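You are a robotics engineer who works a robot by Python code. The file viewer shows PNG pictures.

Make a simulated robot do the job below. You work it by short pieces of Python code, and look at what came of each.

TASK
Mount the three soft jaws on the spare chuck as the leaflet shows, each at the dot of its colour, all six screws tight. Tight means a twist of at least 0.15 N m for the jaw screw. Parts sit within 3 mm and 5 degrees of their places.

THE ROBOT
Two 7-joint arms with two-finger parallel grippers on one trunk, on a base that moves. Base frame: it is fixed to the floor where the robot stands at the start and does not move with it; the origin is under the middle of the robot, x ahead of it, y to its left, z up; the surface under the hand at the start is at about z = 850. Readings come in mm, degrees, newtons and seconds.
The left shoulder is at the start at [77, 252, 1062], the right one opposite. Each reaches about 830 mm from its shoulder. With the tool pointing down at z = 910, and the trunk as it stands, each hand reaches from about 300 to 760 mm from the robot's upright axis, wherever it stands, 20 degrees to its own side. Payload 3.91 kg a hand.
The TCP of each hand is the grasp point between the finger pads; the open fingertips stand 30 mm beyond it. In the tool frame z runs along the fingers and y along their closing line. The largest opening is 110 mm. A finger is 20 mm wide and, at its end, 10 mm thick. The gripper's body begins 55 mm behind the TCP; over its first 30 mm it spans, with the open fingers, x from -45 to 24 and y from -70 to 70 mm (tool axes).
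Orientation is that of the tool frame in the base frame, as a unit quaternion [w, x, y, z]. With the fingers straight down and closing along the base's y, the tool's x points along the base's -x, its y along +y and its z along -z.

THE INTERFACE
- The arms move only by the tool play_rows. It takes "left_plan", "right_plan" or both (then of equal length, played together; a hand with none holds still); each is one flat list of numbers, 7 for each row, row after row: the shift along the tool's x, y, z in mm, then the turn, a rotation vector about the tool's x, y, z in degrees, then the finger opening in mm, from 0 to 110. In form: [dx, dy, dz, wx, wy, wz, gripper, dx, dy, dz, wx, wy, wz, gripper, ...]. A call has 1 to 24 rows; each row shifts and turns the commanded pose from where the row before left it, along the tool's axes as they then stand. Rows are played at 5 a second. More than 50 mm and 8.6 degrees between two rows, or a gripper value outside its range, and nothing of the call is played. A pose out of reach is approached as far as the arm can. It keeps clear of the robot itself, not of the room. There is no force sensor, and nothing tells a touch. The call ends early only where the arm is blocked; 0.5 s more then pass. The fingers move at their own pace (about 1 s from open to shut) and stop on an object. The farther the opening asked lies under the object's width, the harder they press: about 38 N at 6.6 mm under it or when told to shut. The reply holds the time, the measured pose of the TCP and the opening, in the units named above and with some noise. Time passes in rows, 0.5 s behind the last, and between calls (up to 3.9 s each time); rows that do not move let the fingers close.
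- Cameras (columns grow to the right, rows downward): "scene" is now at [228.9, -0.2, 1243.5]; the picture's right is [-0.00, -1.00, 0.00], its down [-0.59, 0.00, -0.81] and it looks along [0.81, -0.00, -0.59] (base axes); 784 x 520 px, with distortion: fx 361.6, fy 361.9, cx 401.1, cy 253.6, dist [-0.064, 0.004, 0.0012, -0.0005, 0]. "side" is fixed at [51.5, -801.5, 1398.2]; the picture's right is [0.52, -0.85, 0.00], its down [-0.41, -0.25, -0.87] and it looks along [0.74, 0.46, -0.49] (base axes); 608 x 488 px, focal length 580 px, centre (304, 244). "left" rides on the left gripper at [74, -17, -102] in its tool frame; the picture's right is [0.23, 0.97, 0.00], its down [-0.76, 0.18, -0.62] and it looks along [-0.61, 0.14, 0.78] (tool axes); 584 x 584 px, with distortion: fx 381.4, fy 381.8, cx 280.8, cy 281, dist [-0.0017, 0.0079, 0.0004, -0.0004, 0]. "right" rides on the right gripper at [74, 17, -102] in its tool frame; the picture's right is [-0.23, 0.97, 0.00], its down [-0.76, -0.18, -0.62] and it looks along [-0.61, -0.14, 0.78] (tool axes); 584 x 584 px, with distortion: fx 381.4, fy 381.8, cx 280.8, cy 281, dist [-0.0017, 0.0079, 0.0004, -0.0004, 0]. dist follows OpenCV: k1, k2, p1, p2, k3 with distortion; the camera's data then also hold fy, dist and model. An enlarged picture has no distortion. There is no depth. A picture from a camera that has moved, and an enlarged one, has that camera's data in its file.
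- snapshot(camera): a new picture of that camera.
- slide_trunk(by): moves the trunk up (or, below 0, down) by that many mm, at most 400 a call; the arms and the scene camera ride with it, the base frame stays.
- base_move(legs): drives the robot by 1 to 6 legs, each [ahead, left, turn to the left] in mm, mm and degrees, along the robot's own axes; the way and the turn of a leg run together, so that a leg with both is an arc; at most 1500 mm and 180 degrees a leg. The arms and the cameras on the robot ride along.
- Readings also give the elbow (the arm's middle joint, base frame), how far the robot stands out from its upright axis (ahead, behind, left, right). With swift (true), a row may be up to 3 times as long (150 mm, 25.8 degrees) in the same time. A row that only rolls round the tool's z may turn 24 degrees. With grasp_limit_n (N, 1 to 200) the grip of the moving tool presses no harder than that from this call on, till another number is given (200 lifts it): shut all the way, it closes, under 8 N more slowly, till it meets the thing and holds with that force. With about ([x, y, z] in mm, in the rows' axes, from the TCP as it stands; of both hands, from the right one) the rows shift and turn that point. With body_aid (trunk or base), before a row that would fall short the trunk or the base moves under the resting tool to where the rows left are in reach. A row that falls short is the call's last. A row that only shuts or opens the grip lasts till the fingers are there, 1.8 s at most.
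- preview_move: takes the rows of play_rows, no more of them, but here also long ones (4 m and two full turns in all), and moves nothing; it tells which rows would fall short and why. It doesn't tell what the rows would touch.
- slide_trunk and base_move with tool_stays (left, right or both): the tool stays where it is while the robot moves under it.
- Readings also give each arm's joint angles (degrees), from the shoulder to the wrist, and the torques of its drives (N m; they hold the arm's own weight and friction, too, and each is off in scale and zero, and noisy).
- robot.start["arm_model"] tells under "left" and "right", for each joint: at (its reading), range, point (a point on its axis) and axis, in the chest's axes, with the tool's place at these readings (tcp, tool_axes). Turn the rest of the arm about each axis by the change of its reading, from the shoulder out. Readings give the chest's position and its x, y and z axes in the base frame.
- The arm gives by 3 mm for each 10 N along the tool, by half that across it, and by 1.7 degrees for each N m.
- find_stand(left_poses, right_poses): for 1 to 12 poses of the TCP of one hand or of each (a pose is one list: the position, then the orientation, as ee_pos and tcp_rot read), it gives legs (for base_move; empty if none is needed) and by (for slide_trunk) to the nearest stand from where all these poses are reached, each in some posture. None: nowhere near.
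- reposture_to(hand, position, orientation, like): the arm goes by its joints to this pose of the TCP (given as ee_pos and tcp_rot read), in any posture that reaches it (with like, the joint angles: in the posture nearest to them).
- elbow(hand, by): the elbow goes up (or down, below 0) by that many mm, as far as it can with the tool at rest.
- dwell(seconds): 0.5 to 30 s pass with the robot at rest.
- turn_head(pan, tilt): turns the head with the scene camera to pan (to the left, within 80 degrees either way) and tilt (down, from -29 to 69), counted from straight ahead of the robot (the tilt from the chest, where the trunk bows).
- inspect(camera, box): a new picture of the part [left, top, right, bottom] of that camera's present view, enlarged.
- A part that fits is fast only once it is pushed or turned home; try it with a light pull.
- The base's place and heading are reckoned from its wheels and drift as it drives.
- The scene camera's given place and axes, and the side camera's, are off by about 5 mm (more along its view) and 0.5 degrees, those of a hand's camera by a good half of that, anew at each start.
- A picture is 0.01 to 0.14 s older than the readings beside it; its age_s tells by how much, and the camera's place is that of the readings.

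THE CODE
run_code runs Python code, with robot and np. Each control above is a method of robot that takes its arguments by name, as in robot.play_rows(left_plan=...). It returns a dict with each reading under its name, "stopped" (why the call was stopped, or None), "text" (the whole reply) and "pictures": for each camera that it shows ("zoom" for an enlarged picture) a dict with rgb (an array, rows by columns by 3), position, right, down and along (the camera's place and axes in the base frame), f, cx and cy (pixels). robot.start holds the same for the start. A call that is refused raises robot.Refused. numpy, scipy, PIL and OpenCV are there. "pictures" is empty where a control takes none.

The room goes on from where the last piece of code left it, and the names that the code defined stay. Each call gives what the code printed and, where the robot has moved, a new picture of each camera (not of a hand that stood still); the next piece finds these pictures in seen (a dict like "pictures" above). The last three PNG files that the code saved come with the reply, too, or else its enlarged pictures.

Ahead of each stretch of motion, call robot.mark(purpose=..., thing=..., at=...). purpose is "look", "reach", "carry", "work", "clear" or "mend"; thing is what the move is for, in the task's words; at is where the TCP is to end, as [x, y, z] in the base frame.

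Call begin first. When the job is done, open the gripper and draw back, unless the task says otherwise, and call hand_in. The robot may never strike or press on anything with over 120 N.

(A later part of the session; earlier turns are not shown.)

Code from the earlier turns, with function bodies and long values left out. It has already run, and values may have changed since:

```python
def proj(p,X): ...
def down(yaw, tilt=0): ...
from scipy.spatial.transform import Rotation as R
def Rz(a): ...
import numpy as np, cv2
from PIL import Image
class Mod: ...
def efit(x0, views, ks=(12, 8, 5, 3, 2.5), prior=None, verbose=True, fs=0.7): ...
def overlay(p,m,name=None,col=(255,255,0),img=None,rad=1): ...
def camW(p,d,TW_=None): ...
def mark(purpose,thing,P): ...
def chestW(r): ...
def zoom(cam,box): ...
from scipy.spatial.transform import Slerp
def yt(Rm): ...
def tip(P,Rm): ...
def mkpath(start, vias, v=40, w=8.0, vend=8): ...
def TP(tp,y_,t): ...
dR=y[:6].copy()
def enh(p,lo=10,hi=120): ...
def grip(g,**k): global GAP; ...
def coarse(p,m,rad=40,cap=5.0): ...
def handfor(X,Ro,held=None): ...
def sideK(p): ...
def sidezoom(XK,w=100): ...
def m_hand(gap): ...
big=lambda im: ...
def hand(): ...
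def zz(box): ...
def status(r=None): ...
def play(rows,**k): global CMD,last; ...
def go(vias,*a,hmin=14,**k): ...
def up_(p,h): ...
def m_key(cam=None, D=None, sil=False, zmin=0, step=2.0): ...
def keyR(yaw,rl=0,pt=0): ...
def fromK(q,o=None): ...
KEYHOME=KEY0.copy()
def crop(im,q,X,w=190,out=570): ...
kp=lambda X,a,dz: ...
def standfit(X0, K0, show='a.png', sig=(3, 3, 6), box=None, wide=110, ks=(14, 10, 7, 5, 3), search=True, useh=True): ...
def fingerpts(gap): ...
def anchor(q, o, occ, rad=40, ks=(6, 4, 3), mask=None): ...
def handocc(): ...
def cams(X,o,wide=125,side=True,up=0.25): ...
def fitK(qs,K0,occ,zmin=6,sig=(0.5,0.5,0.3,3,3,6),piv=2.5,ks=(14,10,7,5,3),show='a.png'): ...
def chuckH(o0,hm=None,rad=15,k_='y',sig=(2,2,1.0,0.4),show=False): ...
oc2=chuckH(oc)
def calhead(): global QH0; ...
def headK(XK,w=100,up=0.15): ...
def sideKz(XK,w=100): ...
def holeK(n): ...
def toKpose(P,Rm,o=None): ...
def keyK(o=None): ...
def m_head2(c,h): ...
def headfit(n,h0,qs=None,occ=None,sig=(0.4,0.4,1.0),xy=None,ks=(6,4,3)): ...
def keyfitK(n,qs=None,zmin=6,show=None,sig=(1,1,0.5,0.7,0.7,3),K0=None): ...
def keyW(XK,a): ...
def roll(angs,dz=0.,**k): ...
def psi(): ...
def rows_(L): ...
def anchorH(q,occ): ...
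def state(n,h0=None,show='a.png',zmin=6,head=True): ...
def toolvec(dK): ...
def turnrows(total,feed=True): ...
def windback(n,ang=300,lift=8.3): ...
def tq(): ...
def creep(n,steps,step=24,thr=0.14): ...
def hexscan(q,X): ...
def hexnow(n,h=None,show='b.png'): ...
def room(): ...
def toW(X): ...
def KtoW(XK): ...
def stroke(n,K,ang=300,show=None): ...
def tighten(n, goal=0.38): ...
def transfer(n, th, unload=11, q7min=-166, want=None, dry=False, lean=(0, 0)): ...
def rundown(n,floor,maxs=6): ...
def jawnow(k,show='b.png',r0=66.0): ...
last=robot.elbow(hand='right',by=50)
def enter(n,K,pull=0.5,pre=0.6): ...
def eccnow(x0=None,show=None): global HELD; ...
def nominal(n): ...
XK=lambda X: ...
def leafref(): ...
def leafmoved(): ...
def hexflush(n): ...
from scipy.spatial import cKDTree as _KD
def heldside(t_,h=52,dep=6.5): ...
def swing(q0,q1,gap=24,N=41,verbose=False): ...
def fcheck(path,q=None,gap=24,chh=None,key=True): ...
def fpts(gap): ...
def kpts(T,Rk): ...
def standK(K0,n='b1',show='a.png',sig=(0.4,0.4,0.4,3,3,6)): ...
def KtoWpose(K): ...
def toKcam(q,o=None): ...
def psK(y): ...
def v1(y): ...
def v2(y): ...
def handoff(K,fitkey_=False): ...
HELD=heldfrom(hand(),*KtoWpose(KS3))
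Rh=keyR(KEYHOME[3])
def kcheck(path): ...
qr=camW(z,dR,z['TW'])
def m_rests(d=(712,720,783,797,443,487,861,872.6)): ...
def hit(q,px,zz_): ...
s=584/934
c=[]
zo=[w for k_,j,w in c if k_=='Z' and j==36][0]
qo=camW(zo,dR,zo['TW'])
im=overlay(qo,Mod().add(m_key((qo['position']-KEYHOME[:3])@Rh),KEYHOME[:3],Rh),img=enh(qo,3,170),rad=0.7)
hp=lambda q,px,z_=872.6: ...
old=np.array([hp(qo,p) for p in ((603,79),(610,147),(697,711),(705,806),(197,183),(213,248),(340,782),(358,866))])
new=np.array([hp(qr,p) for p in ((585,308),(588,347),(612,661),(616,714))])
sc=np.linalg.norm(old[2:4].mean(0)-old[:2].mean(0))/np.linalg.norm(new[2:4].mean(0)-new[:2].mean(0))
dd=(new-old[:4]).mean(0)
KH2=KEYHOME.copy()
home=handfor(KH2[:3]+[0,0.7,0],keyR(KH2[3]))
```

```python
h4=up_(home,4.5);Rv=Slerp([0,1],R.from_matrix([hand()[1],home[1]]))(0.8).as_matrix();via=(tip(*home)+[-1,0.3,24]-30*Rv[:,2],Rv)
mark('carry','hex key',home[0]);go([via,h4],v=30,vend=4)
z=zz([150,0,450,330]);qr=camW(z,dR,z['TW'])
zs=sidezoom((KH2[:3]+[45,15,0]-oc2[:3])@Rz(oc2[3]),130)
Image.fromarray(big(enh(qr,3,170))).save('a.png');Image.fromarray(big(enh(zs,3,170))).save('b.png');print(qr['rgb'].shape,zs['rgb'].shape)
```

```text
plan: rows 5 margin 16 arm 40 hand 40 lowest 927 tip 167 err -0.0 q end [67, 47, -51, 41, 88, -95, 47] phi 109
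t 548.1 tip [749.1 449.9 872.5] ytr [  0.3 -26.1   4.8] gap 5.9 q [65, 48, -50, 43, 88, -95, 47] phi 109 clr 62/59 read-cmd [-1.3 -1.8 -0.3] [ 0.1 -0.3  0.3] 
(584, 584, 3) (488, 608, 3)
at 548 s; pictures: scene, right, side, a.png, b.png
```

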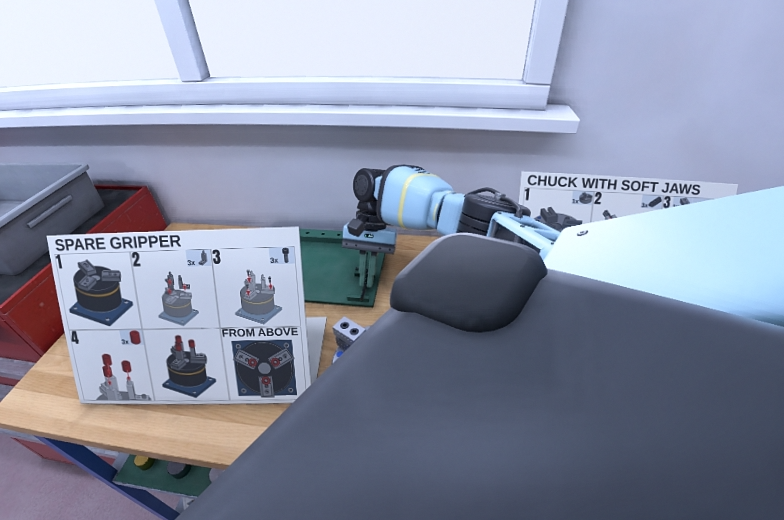

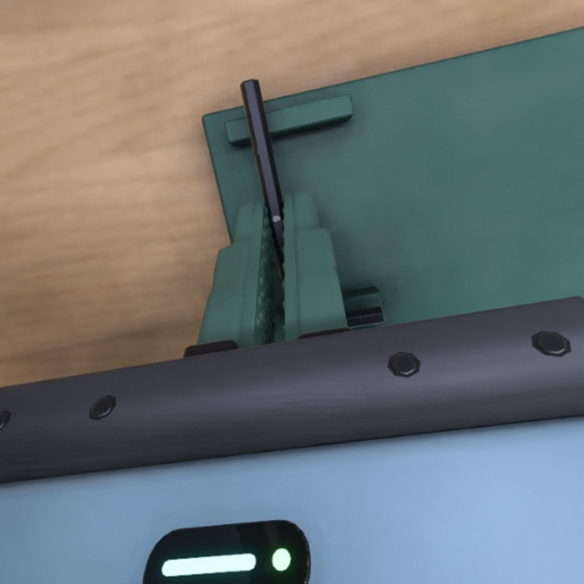

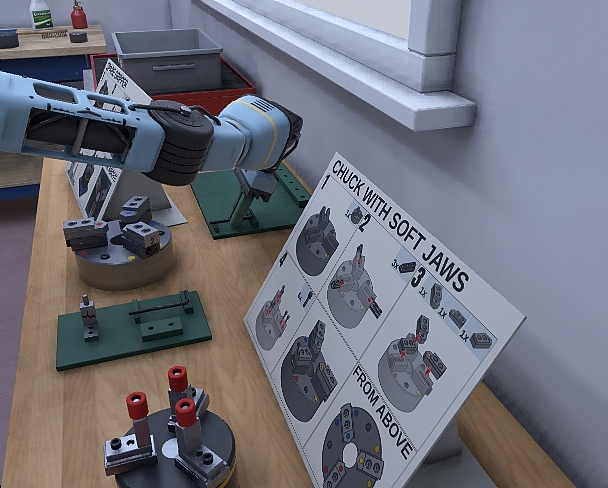

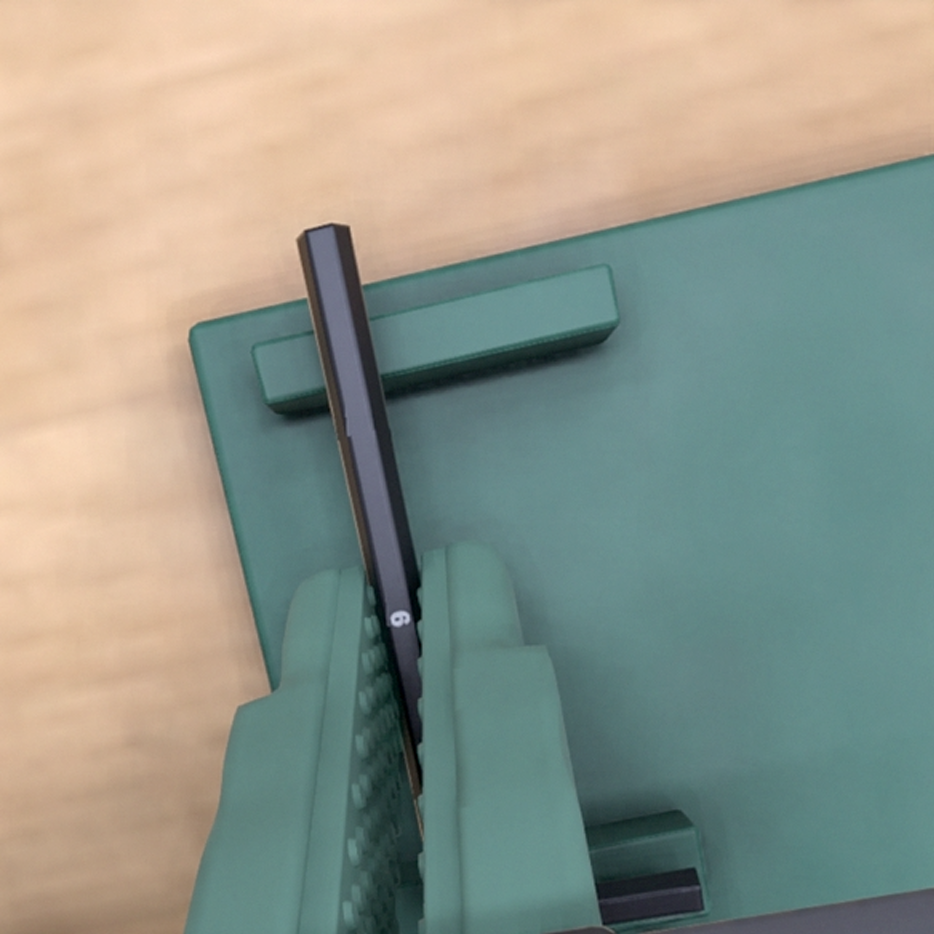

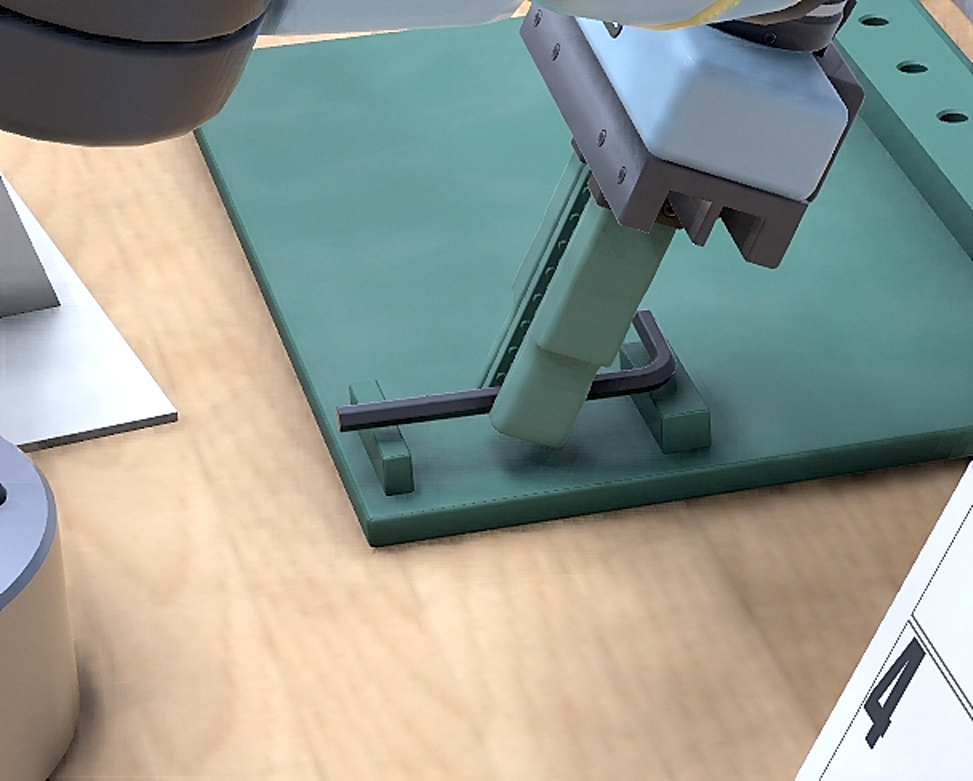

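```python
P,Rm=hand();Kw=(P+Rm@HELD[0],Rm@HELD[1]);occW=Mod().add(m_hand(7),P,Rm,edges=False)
qs_=fromK(sideK(zs),oc2)
def m_rests(cam):
    m=Mod()
    for a,b in ((711.4,718.6),(786.8,799.8)):
        v0,v1,z0,z1=438,485,861.3,872.6;C=np.array([[a,v0,z1],[b,v0,z1],[b,v1,z1],[a,v1,z1]],float)
        for j in range(4): m.seg(C[j],C[(j+1)%4],int(np.linalg.norm(C[j]-C[(j+1)%4])/1.5),'r')
        m.add(Mod().add(_bx(a+0.3,b-0.3,v0+0.3,v1-0.3,z0,z1-0.3),edges=False))
    return m
def _bx(*a): m=Mod();m.box(*a);return m
mr=m_rests(None);mk1=m_key((qr['position']-Kw[0])@Kw[1]);mk2=m_key((qs_['position']-Kw[0])@Kw[1],sil=True)
def v1(y): return qr,Mod().add(mr,y[:3]).add(mk1,*Kw,edges=False).add(occW,edges=False)
def v2(y):
    q=dict(qs_);q['position']=qs_['position']+y[3:6];return q,Mod().add(mr,y[:3]).add(mk2,*Kw).add(occW,edges=False)
def v2k(y):
    q=dict(qs_);q['position']=qs_['position']+y;return q,Mod().add(mk2,*Kw).add(occW,edges=False)
t0=-coarse(*v2k(np.zeros(3)),30)[0];print(t0)
y0=np.r_[dd[:2],0,t0];y,sd=efit(y0,[v1,v2],ks=(9,7,5,4,3),prior=lambda y:(y-y0)/np.r_[2,2,2,3,3,3]);print(y,sd)
Image.fromarray(np.hstack([overlay(*v1(y),img=enh(qr,3,170),rad=0.6),np.pad(overlay(*v2(y),img=enh(qs_,3,170),rad=0.6),((0,584-488),(0,0),(0,0)))])).save('a.png')
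print('key - seat',Kw[0]-(KEYHOME[:3]+y[:3]))
```

```text
[-1.51  0.94  0.75]
n [73, 207] rms 0.51
[-1.51 -1.19  0.59 -1.24  3.46 -0.76] [0.02 0.04 0.06 0.12 0.6  0.3 ]
key - seat [-0.59  1.45  3.91]
at 548 s; pictures: a.png
```

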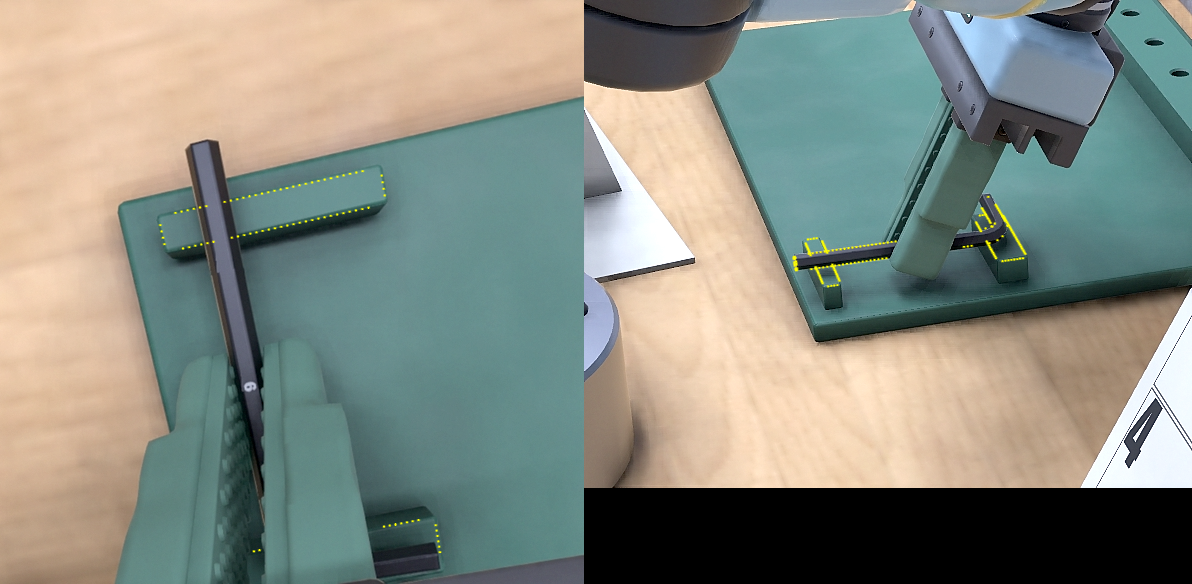

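```python
P,Rm=hand();dn=(P+[0.4,-1.0,-3.7],Rm);mark('carry','hex key',dn[0])
ok=play([np.r_[Rm.T@np.array([0.4,-1.0,-2.2]),0,0,0,0],np.r_[Rm.T@np.array([0,0,-1.5]),0,0,0,0]]);print(ok)
mark('clear','hex key',dn[0]);grip(18);status()
z=zz([150,0,450,330]);qr=camW(z,dR,z['TW']);zs=sidezoom((KH2[:3]+[45,15,0]-oc2[:3])@Rz(oc2[3]),110)
Image.fromarray(np.hstack([enh(qr,3,170),np.pad(enh(zs,3,170),((0,584-488),(0,0),(0,0)))])).save('a.png')
```

```text
True
gap 18.3
t 549.5 tip [749.5 448.9 868.8] ytr [  0.3 -26.1   4.8] gap 18.3 q [66, 47, -50, 41, 88, -95, 46] phi 109 clr 64/62 read-cmd [ 0.4 -2.3  0.1] [ 0.1 -0.1  0.2]
at 549 s; pictures: scene, right, side, a.png
```

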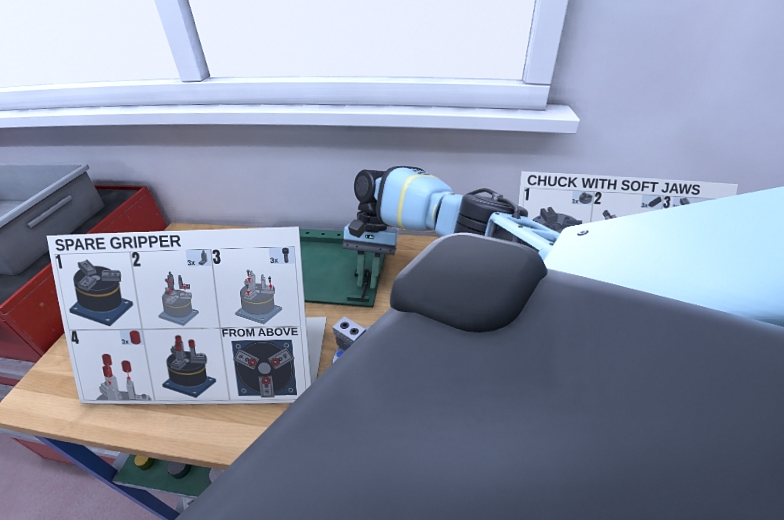

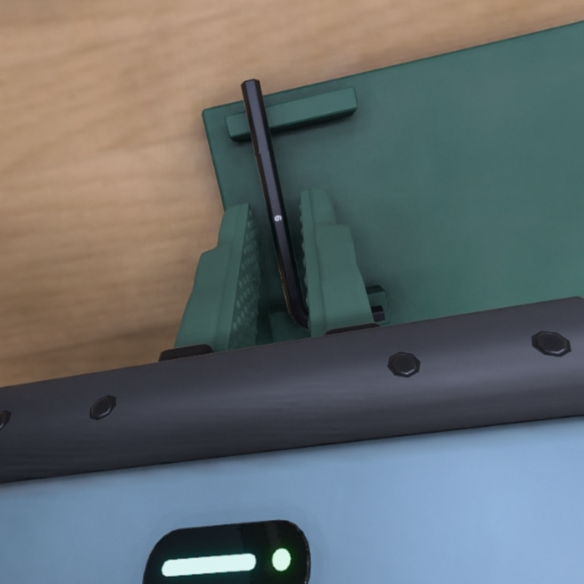

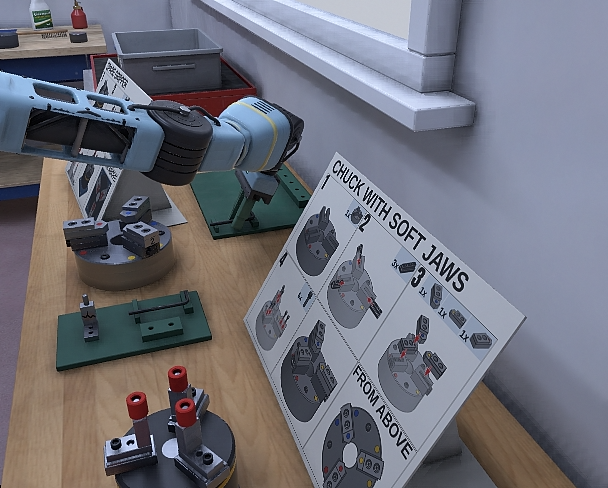

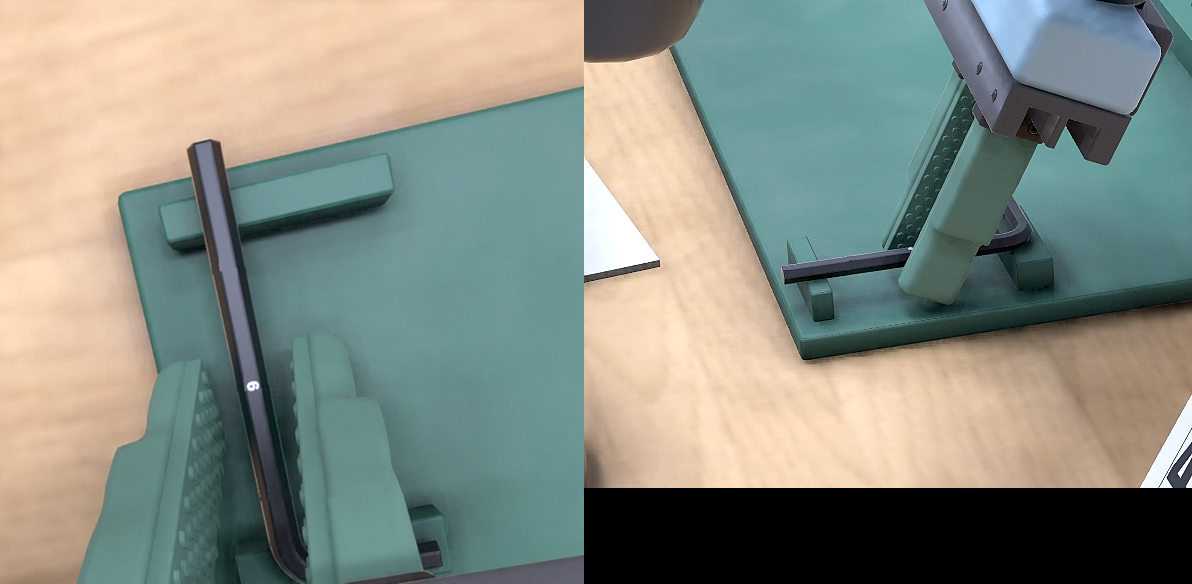

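```python
t0=tip(*hand());Rv=Slerp([0,1],R.from_matrix([hand()[1],down(5,-8)]))(0.25).as_matrix()
vias=[(t0+[0,0,24]-30*Rv[:,2],Rv),TP([742,405,955],6,-9),TP([705,320,1045],12,0)]
path=mkpath(hand(),vias,40,8,8);kt=_KD(kpts(KH2[:3],keyR(KH2[3])));FP=fpts(18);ch=chestW(last);q1=fcheck(path,gap=60)
```

```text
[749. 449. 884.] [  1. -23.   4.] [65, 50, -51, 48, 87, -95, 51] phi 108 arm 51 hand 51 key 8 chuck 128 err 0.0
[748. 442. 913.] [  3. -17.   3.] [65, 55, -51, 61, 85, -96, 57] phi 107 arm 45 hand 45 key 35 chuck 122 err 0.0
[744. 417. 942.] [  5. -12.   1.] [63, 63, -51, 75, 84, -96, 63] phi 104 arm 62 hand 62 key 65 chuck 120 err 0.0
[738. 392. 971.] [ 7. -7.  0.] [63, 69, -50, 86, 84, -96, 66] phi 101 arm 84 hand 84 key 99 chuck 121 err 0.0
[729. 367. 998.] [ 9. -5.  0.] [62, 76, -49, 95, 86, -96, 68] phi 98 arm 105 hand 105 key 135 chuck 127 err 0.0
[ 718.  345. 1021.] [10. -2.  0.] [61, 82, -48, 103, 88, -95, 69] phi 96 arm 128 hand 128 key 166 chuck 135 err 0.0
[ 710.  329. 1037.] [11. -1.  0.] [61, 86, -47, 107, 90, -94, 70] phi 93 arm 144 hand 142 key 188 chuck 137 err 0.0
[ 705.  320. 1045.] [12. -0.  0.] [61, 89, -47, 110, 90, -94, 70] phi 92 arm 153 hand 149 key 199 chuck 137 err 0.0
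at 549 s; pictures: none, as the robot has not moved
```

```python
vias[-1]=TP([715,350,1025],10,-2)
mark('clear','hex key',vias[-1][0]);go(vias,gap=70,gat=0.25,grasp_limit_n=200)
q2=sideKz([0,0,-15],130);zs=sidezoom((KH2[:3]+[45,15,0]-oc2[:3])@Rz(oc2[3]),130)
Image.fromarray(np.hstack([enh(q2,3,200),enh(zs,3,170)])).save('a.png')
a=robot.start['pictures']['side']['rgb'];b=robot.snapshot(camera='side')['pictures']['side']['rgb']
Image.fromarray(np.hstack([a,b])).save('b.png')
```

```text
plan: rows 7 margin 18 arm 45 hand 45 lowest 942 tip 170 err -0.0 q end [62, 81, -47, 103, 87, -96, 71] phi 97
t 551.2 tip [ 714.9  349.  1024.6] ytr [10.1 -1.8 -0. ] gap 69.7 q [62, 81, -48, 103, 87, -95, 70] phi 96 clr 133/125 read-cmd [-0.4 -1.8 -0.7] [ 0.  -0.3  0.2]
at 551 s; pictures: scene, right, side, a.png, b.png
```

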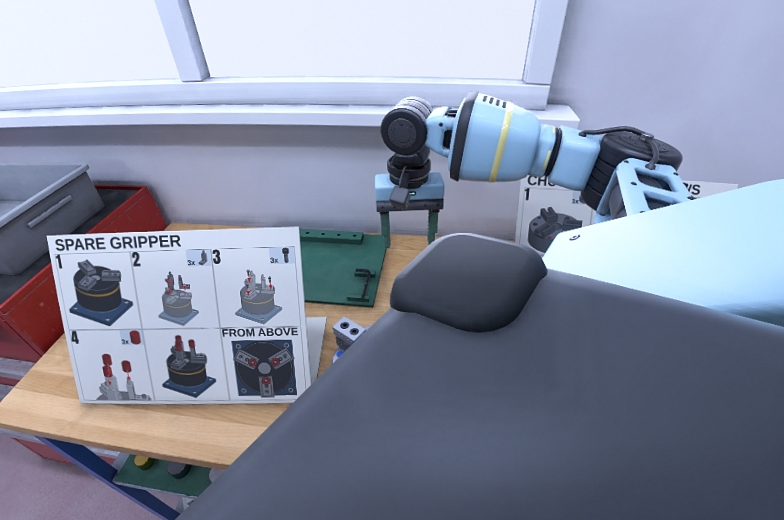

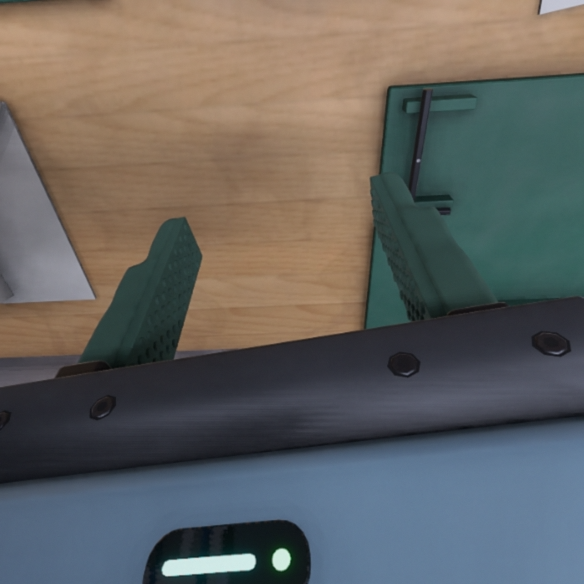

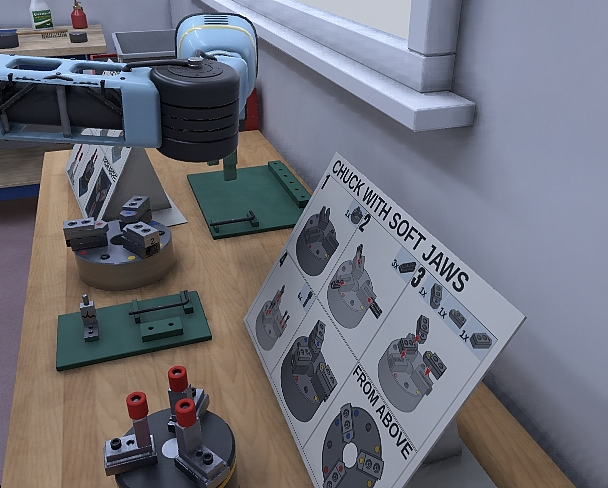

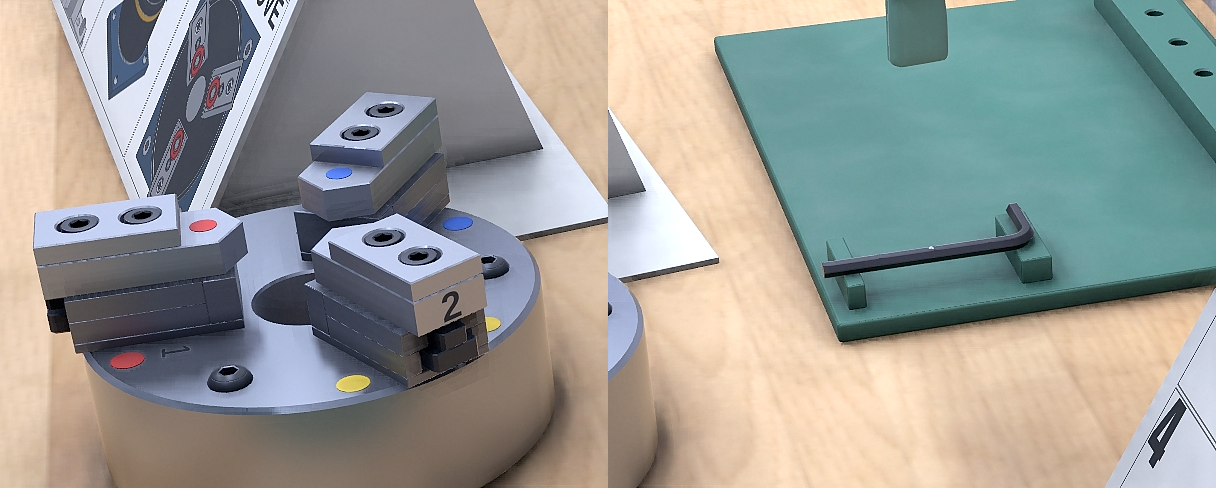

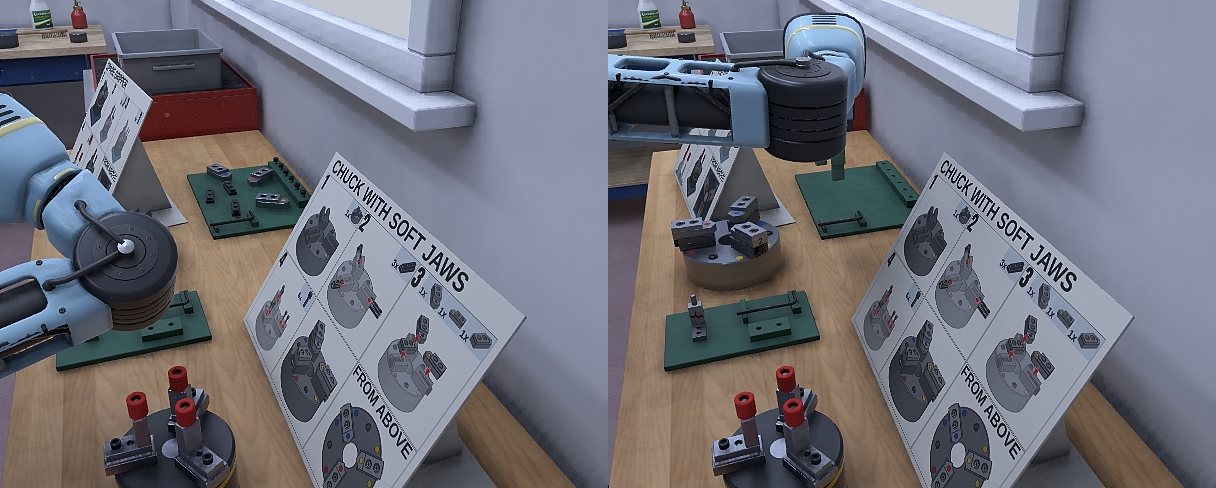

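```python
g=lambda im:cv2.cvtColor(im,cv2.COLOR_RGB2GRAY).astype(np.float32)
A,B=g(a),g(b)
for nm,(x0,y0,x1,y1) in dict(leaflet_chuck=(290,200,450,420),spare_gripper=(100,360,235,485),key=(205,208,265,238),small_mat=(150,335,215,362),leaflet_left=(150,185,195,228)).items():
    w=cv2.createHanningWindow((x1-x0,y1-y0),cv2.CV_32F);print(nm,np.round(cv2.phaseCorrelate(A[y0:y1,x0:x1].copy(),B[y0:y1,x0:x1].copy(),w)[0],2))
z1=zoom('side',[235,140,535,400]);z2=zoom('side',[280,350,452,488])
Image.fromarray(np.hstack([enh(z1,3,200)[:488],enh(z2,3,200)[:488]])).save('a.png')
```

```text
leaflet_chuck [0.03 0.46]
spare_gripper [0.53 0.48]
key [-0.31 -0.15]
small_mat [0.03 0.61]
leaflet_left [0.81 0.66]
at 551 s; pictures: a.png
```

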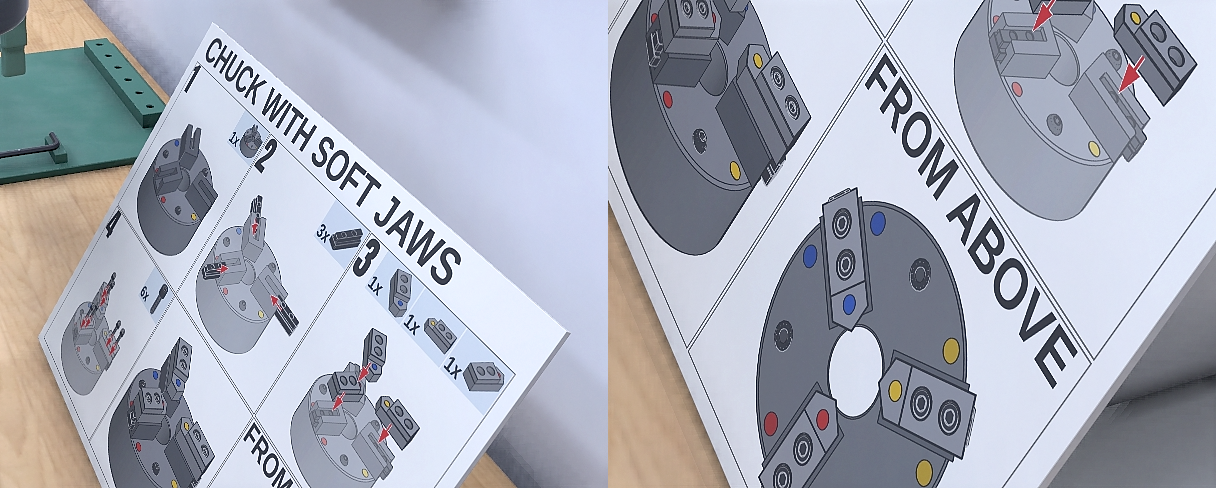

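Request:
hand_in()

```text
Handed in.
```

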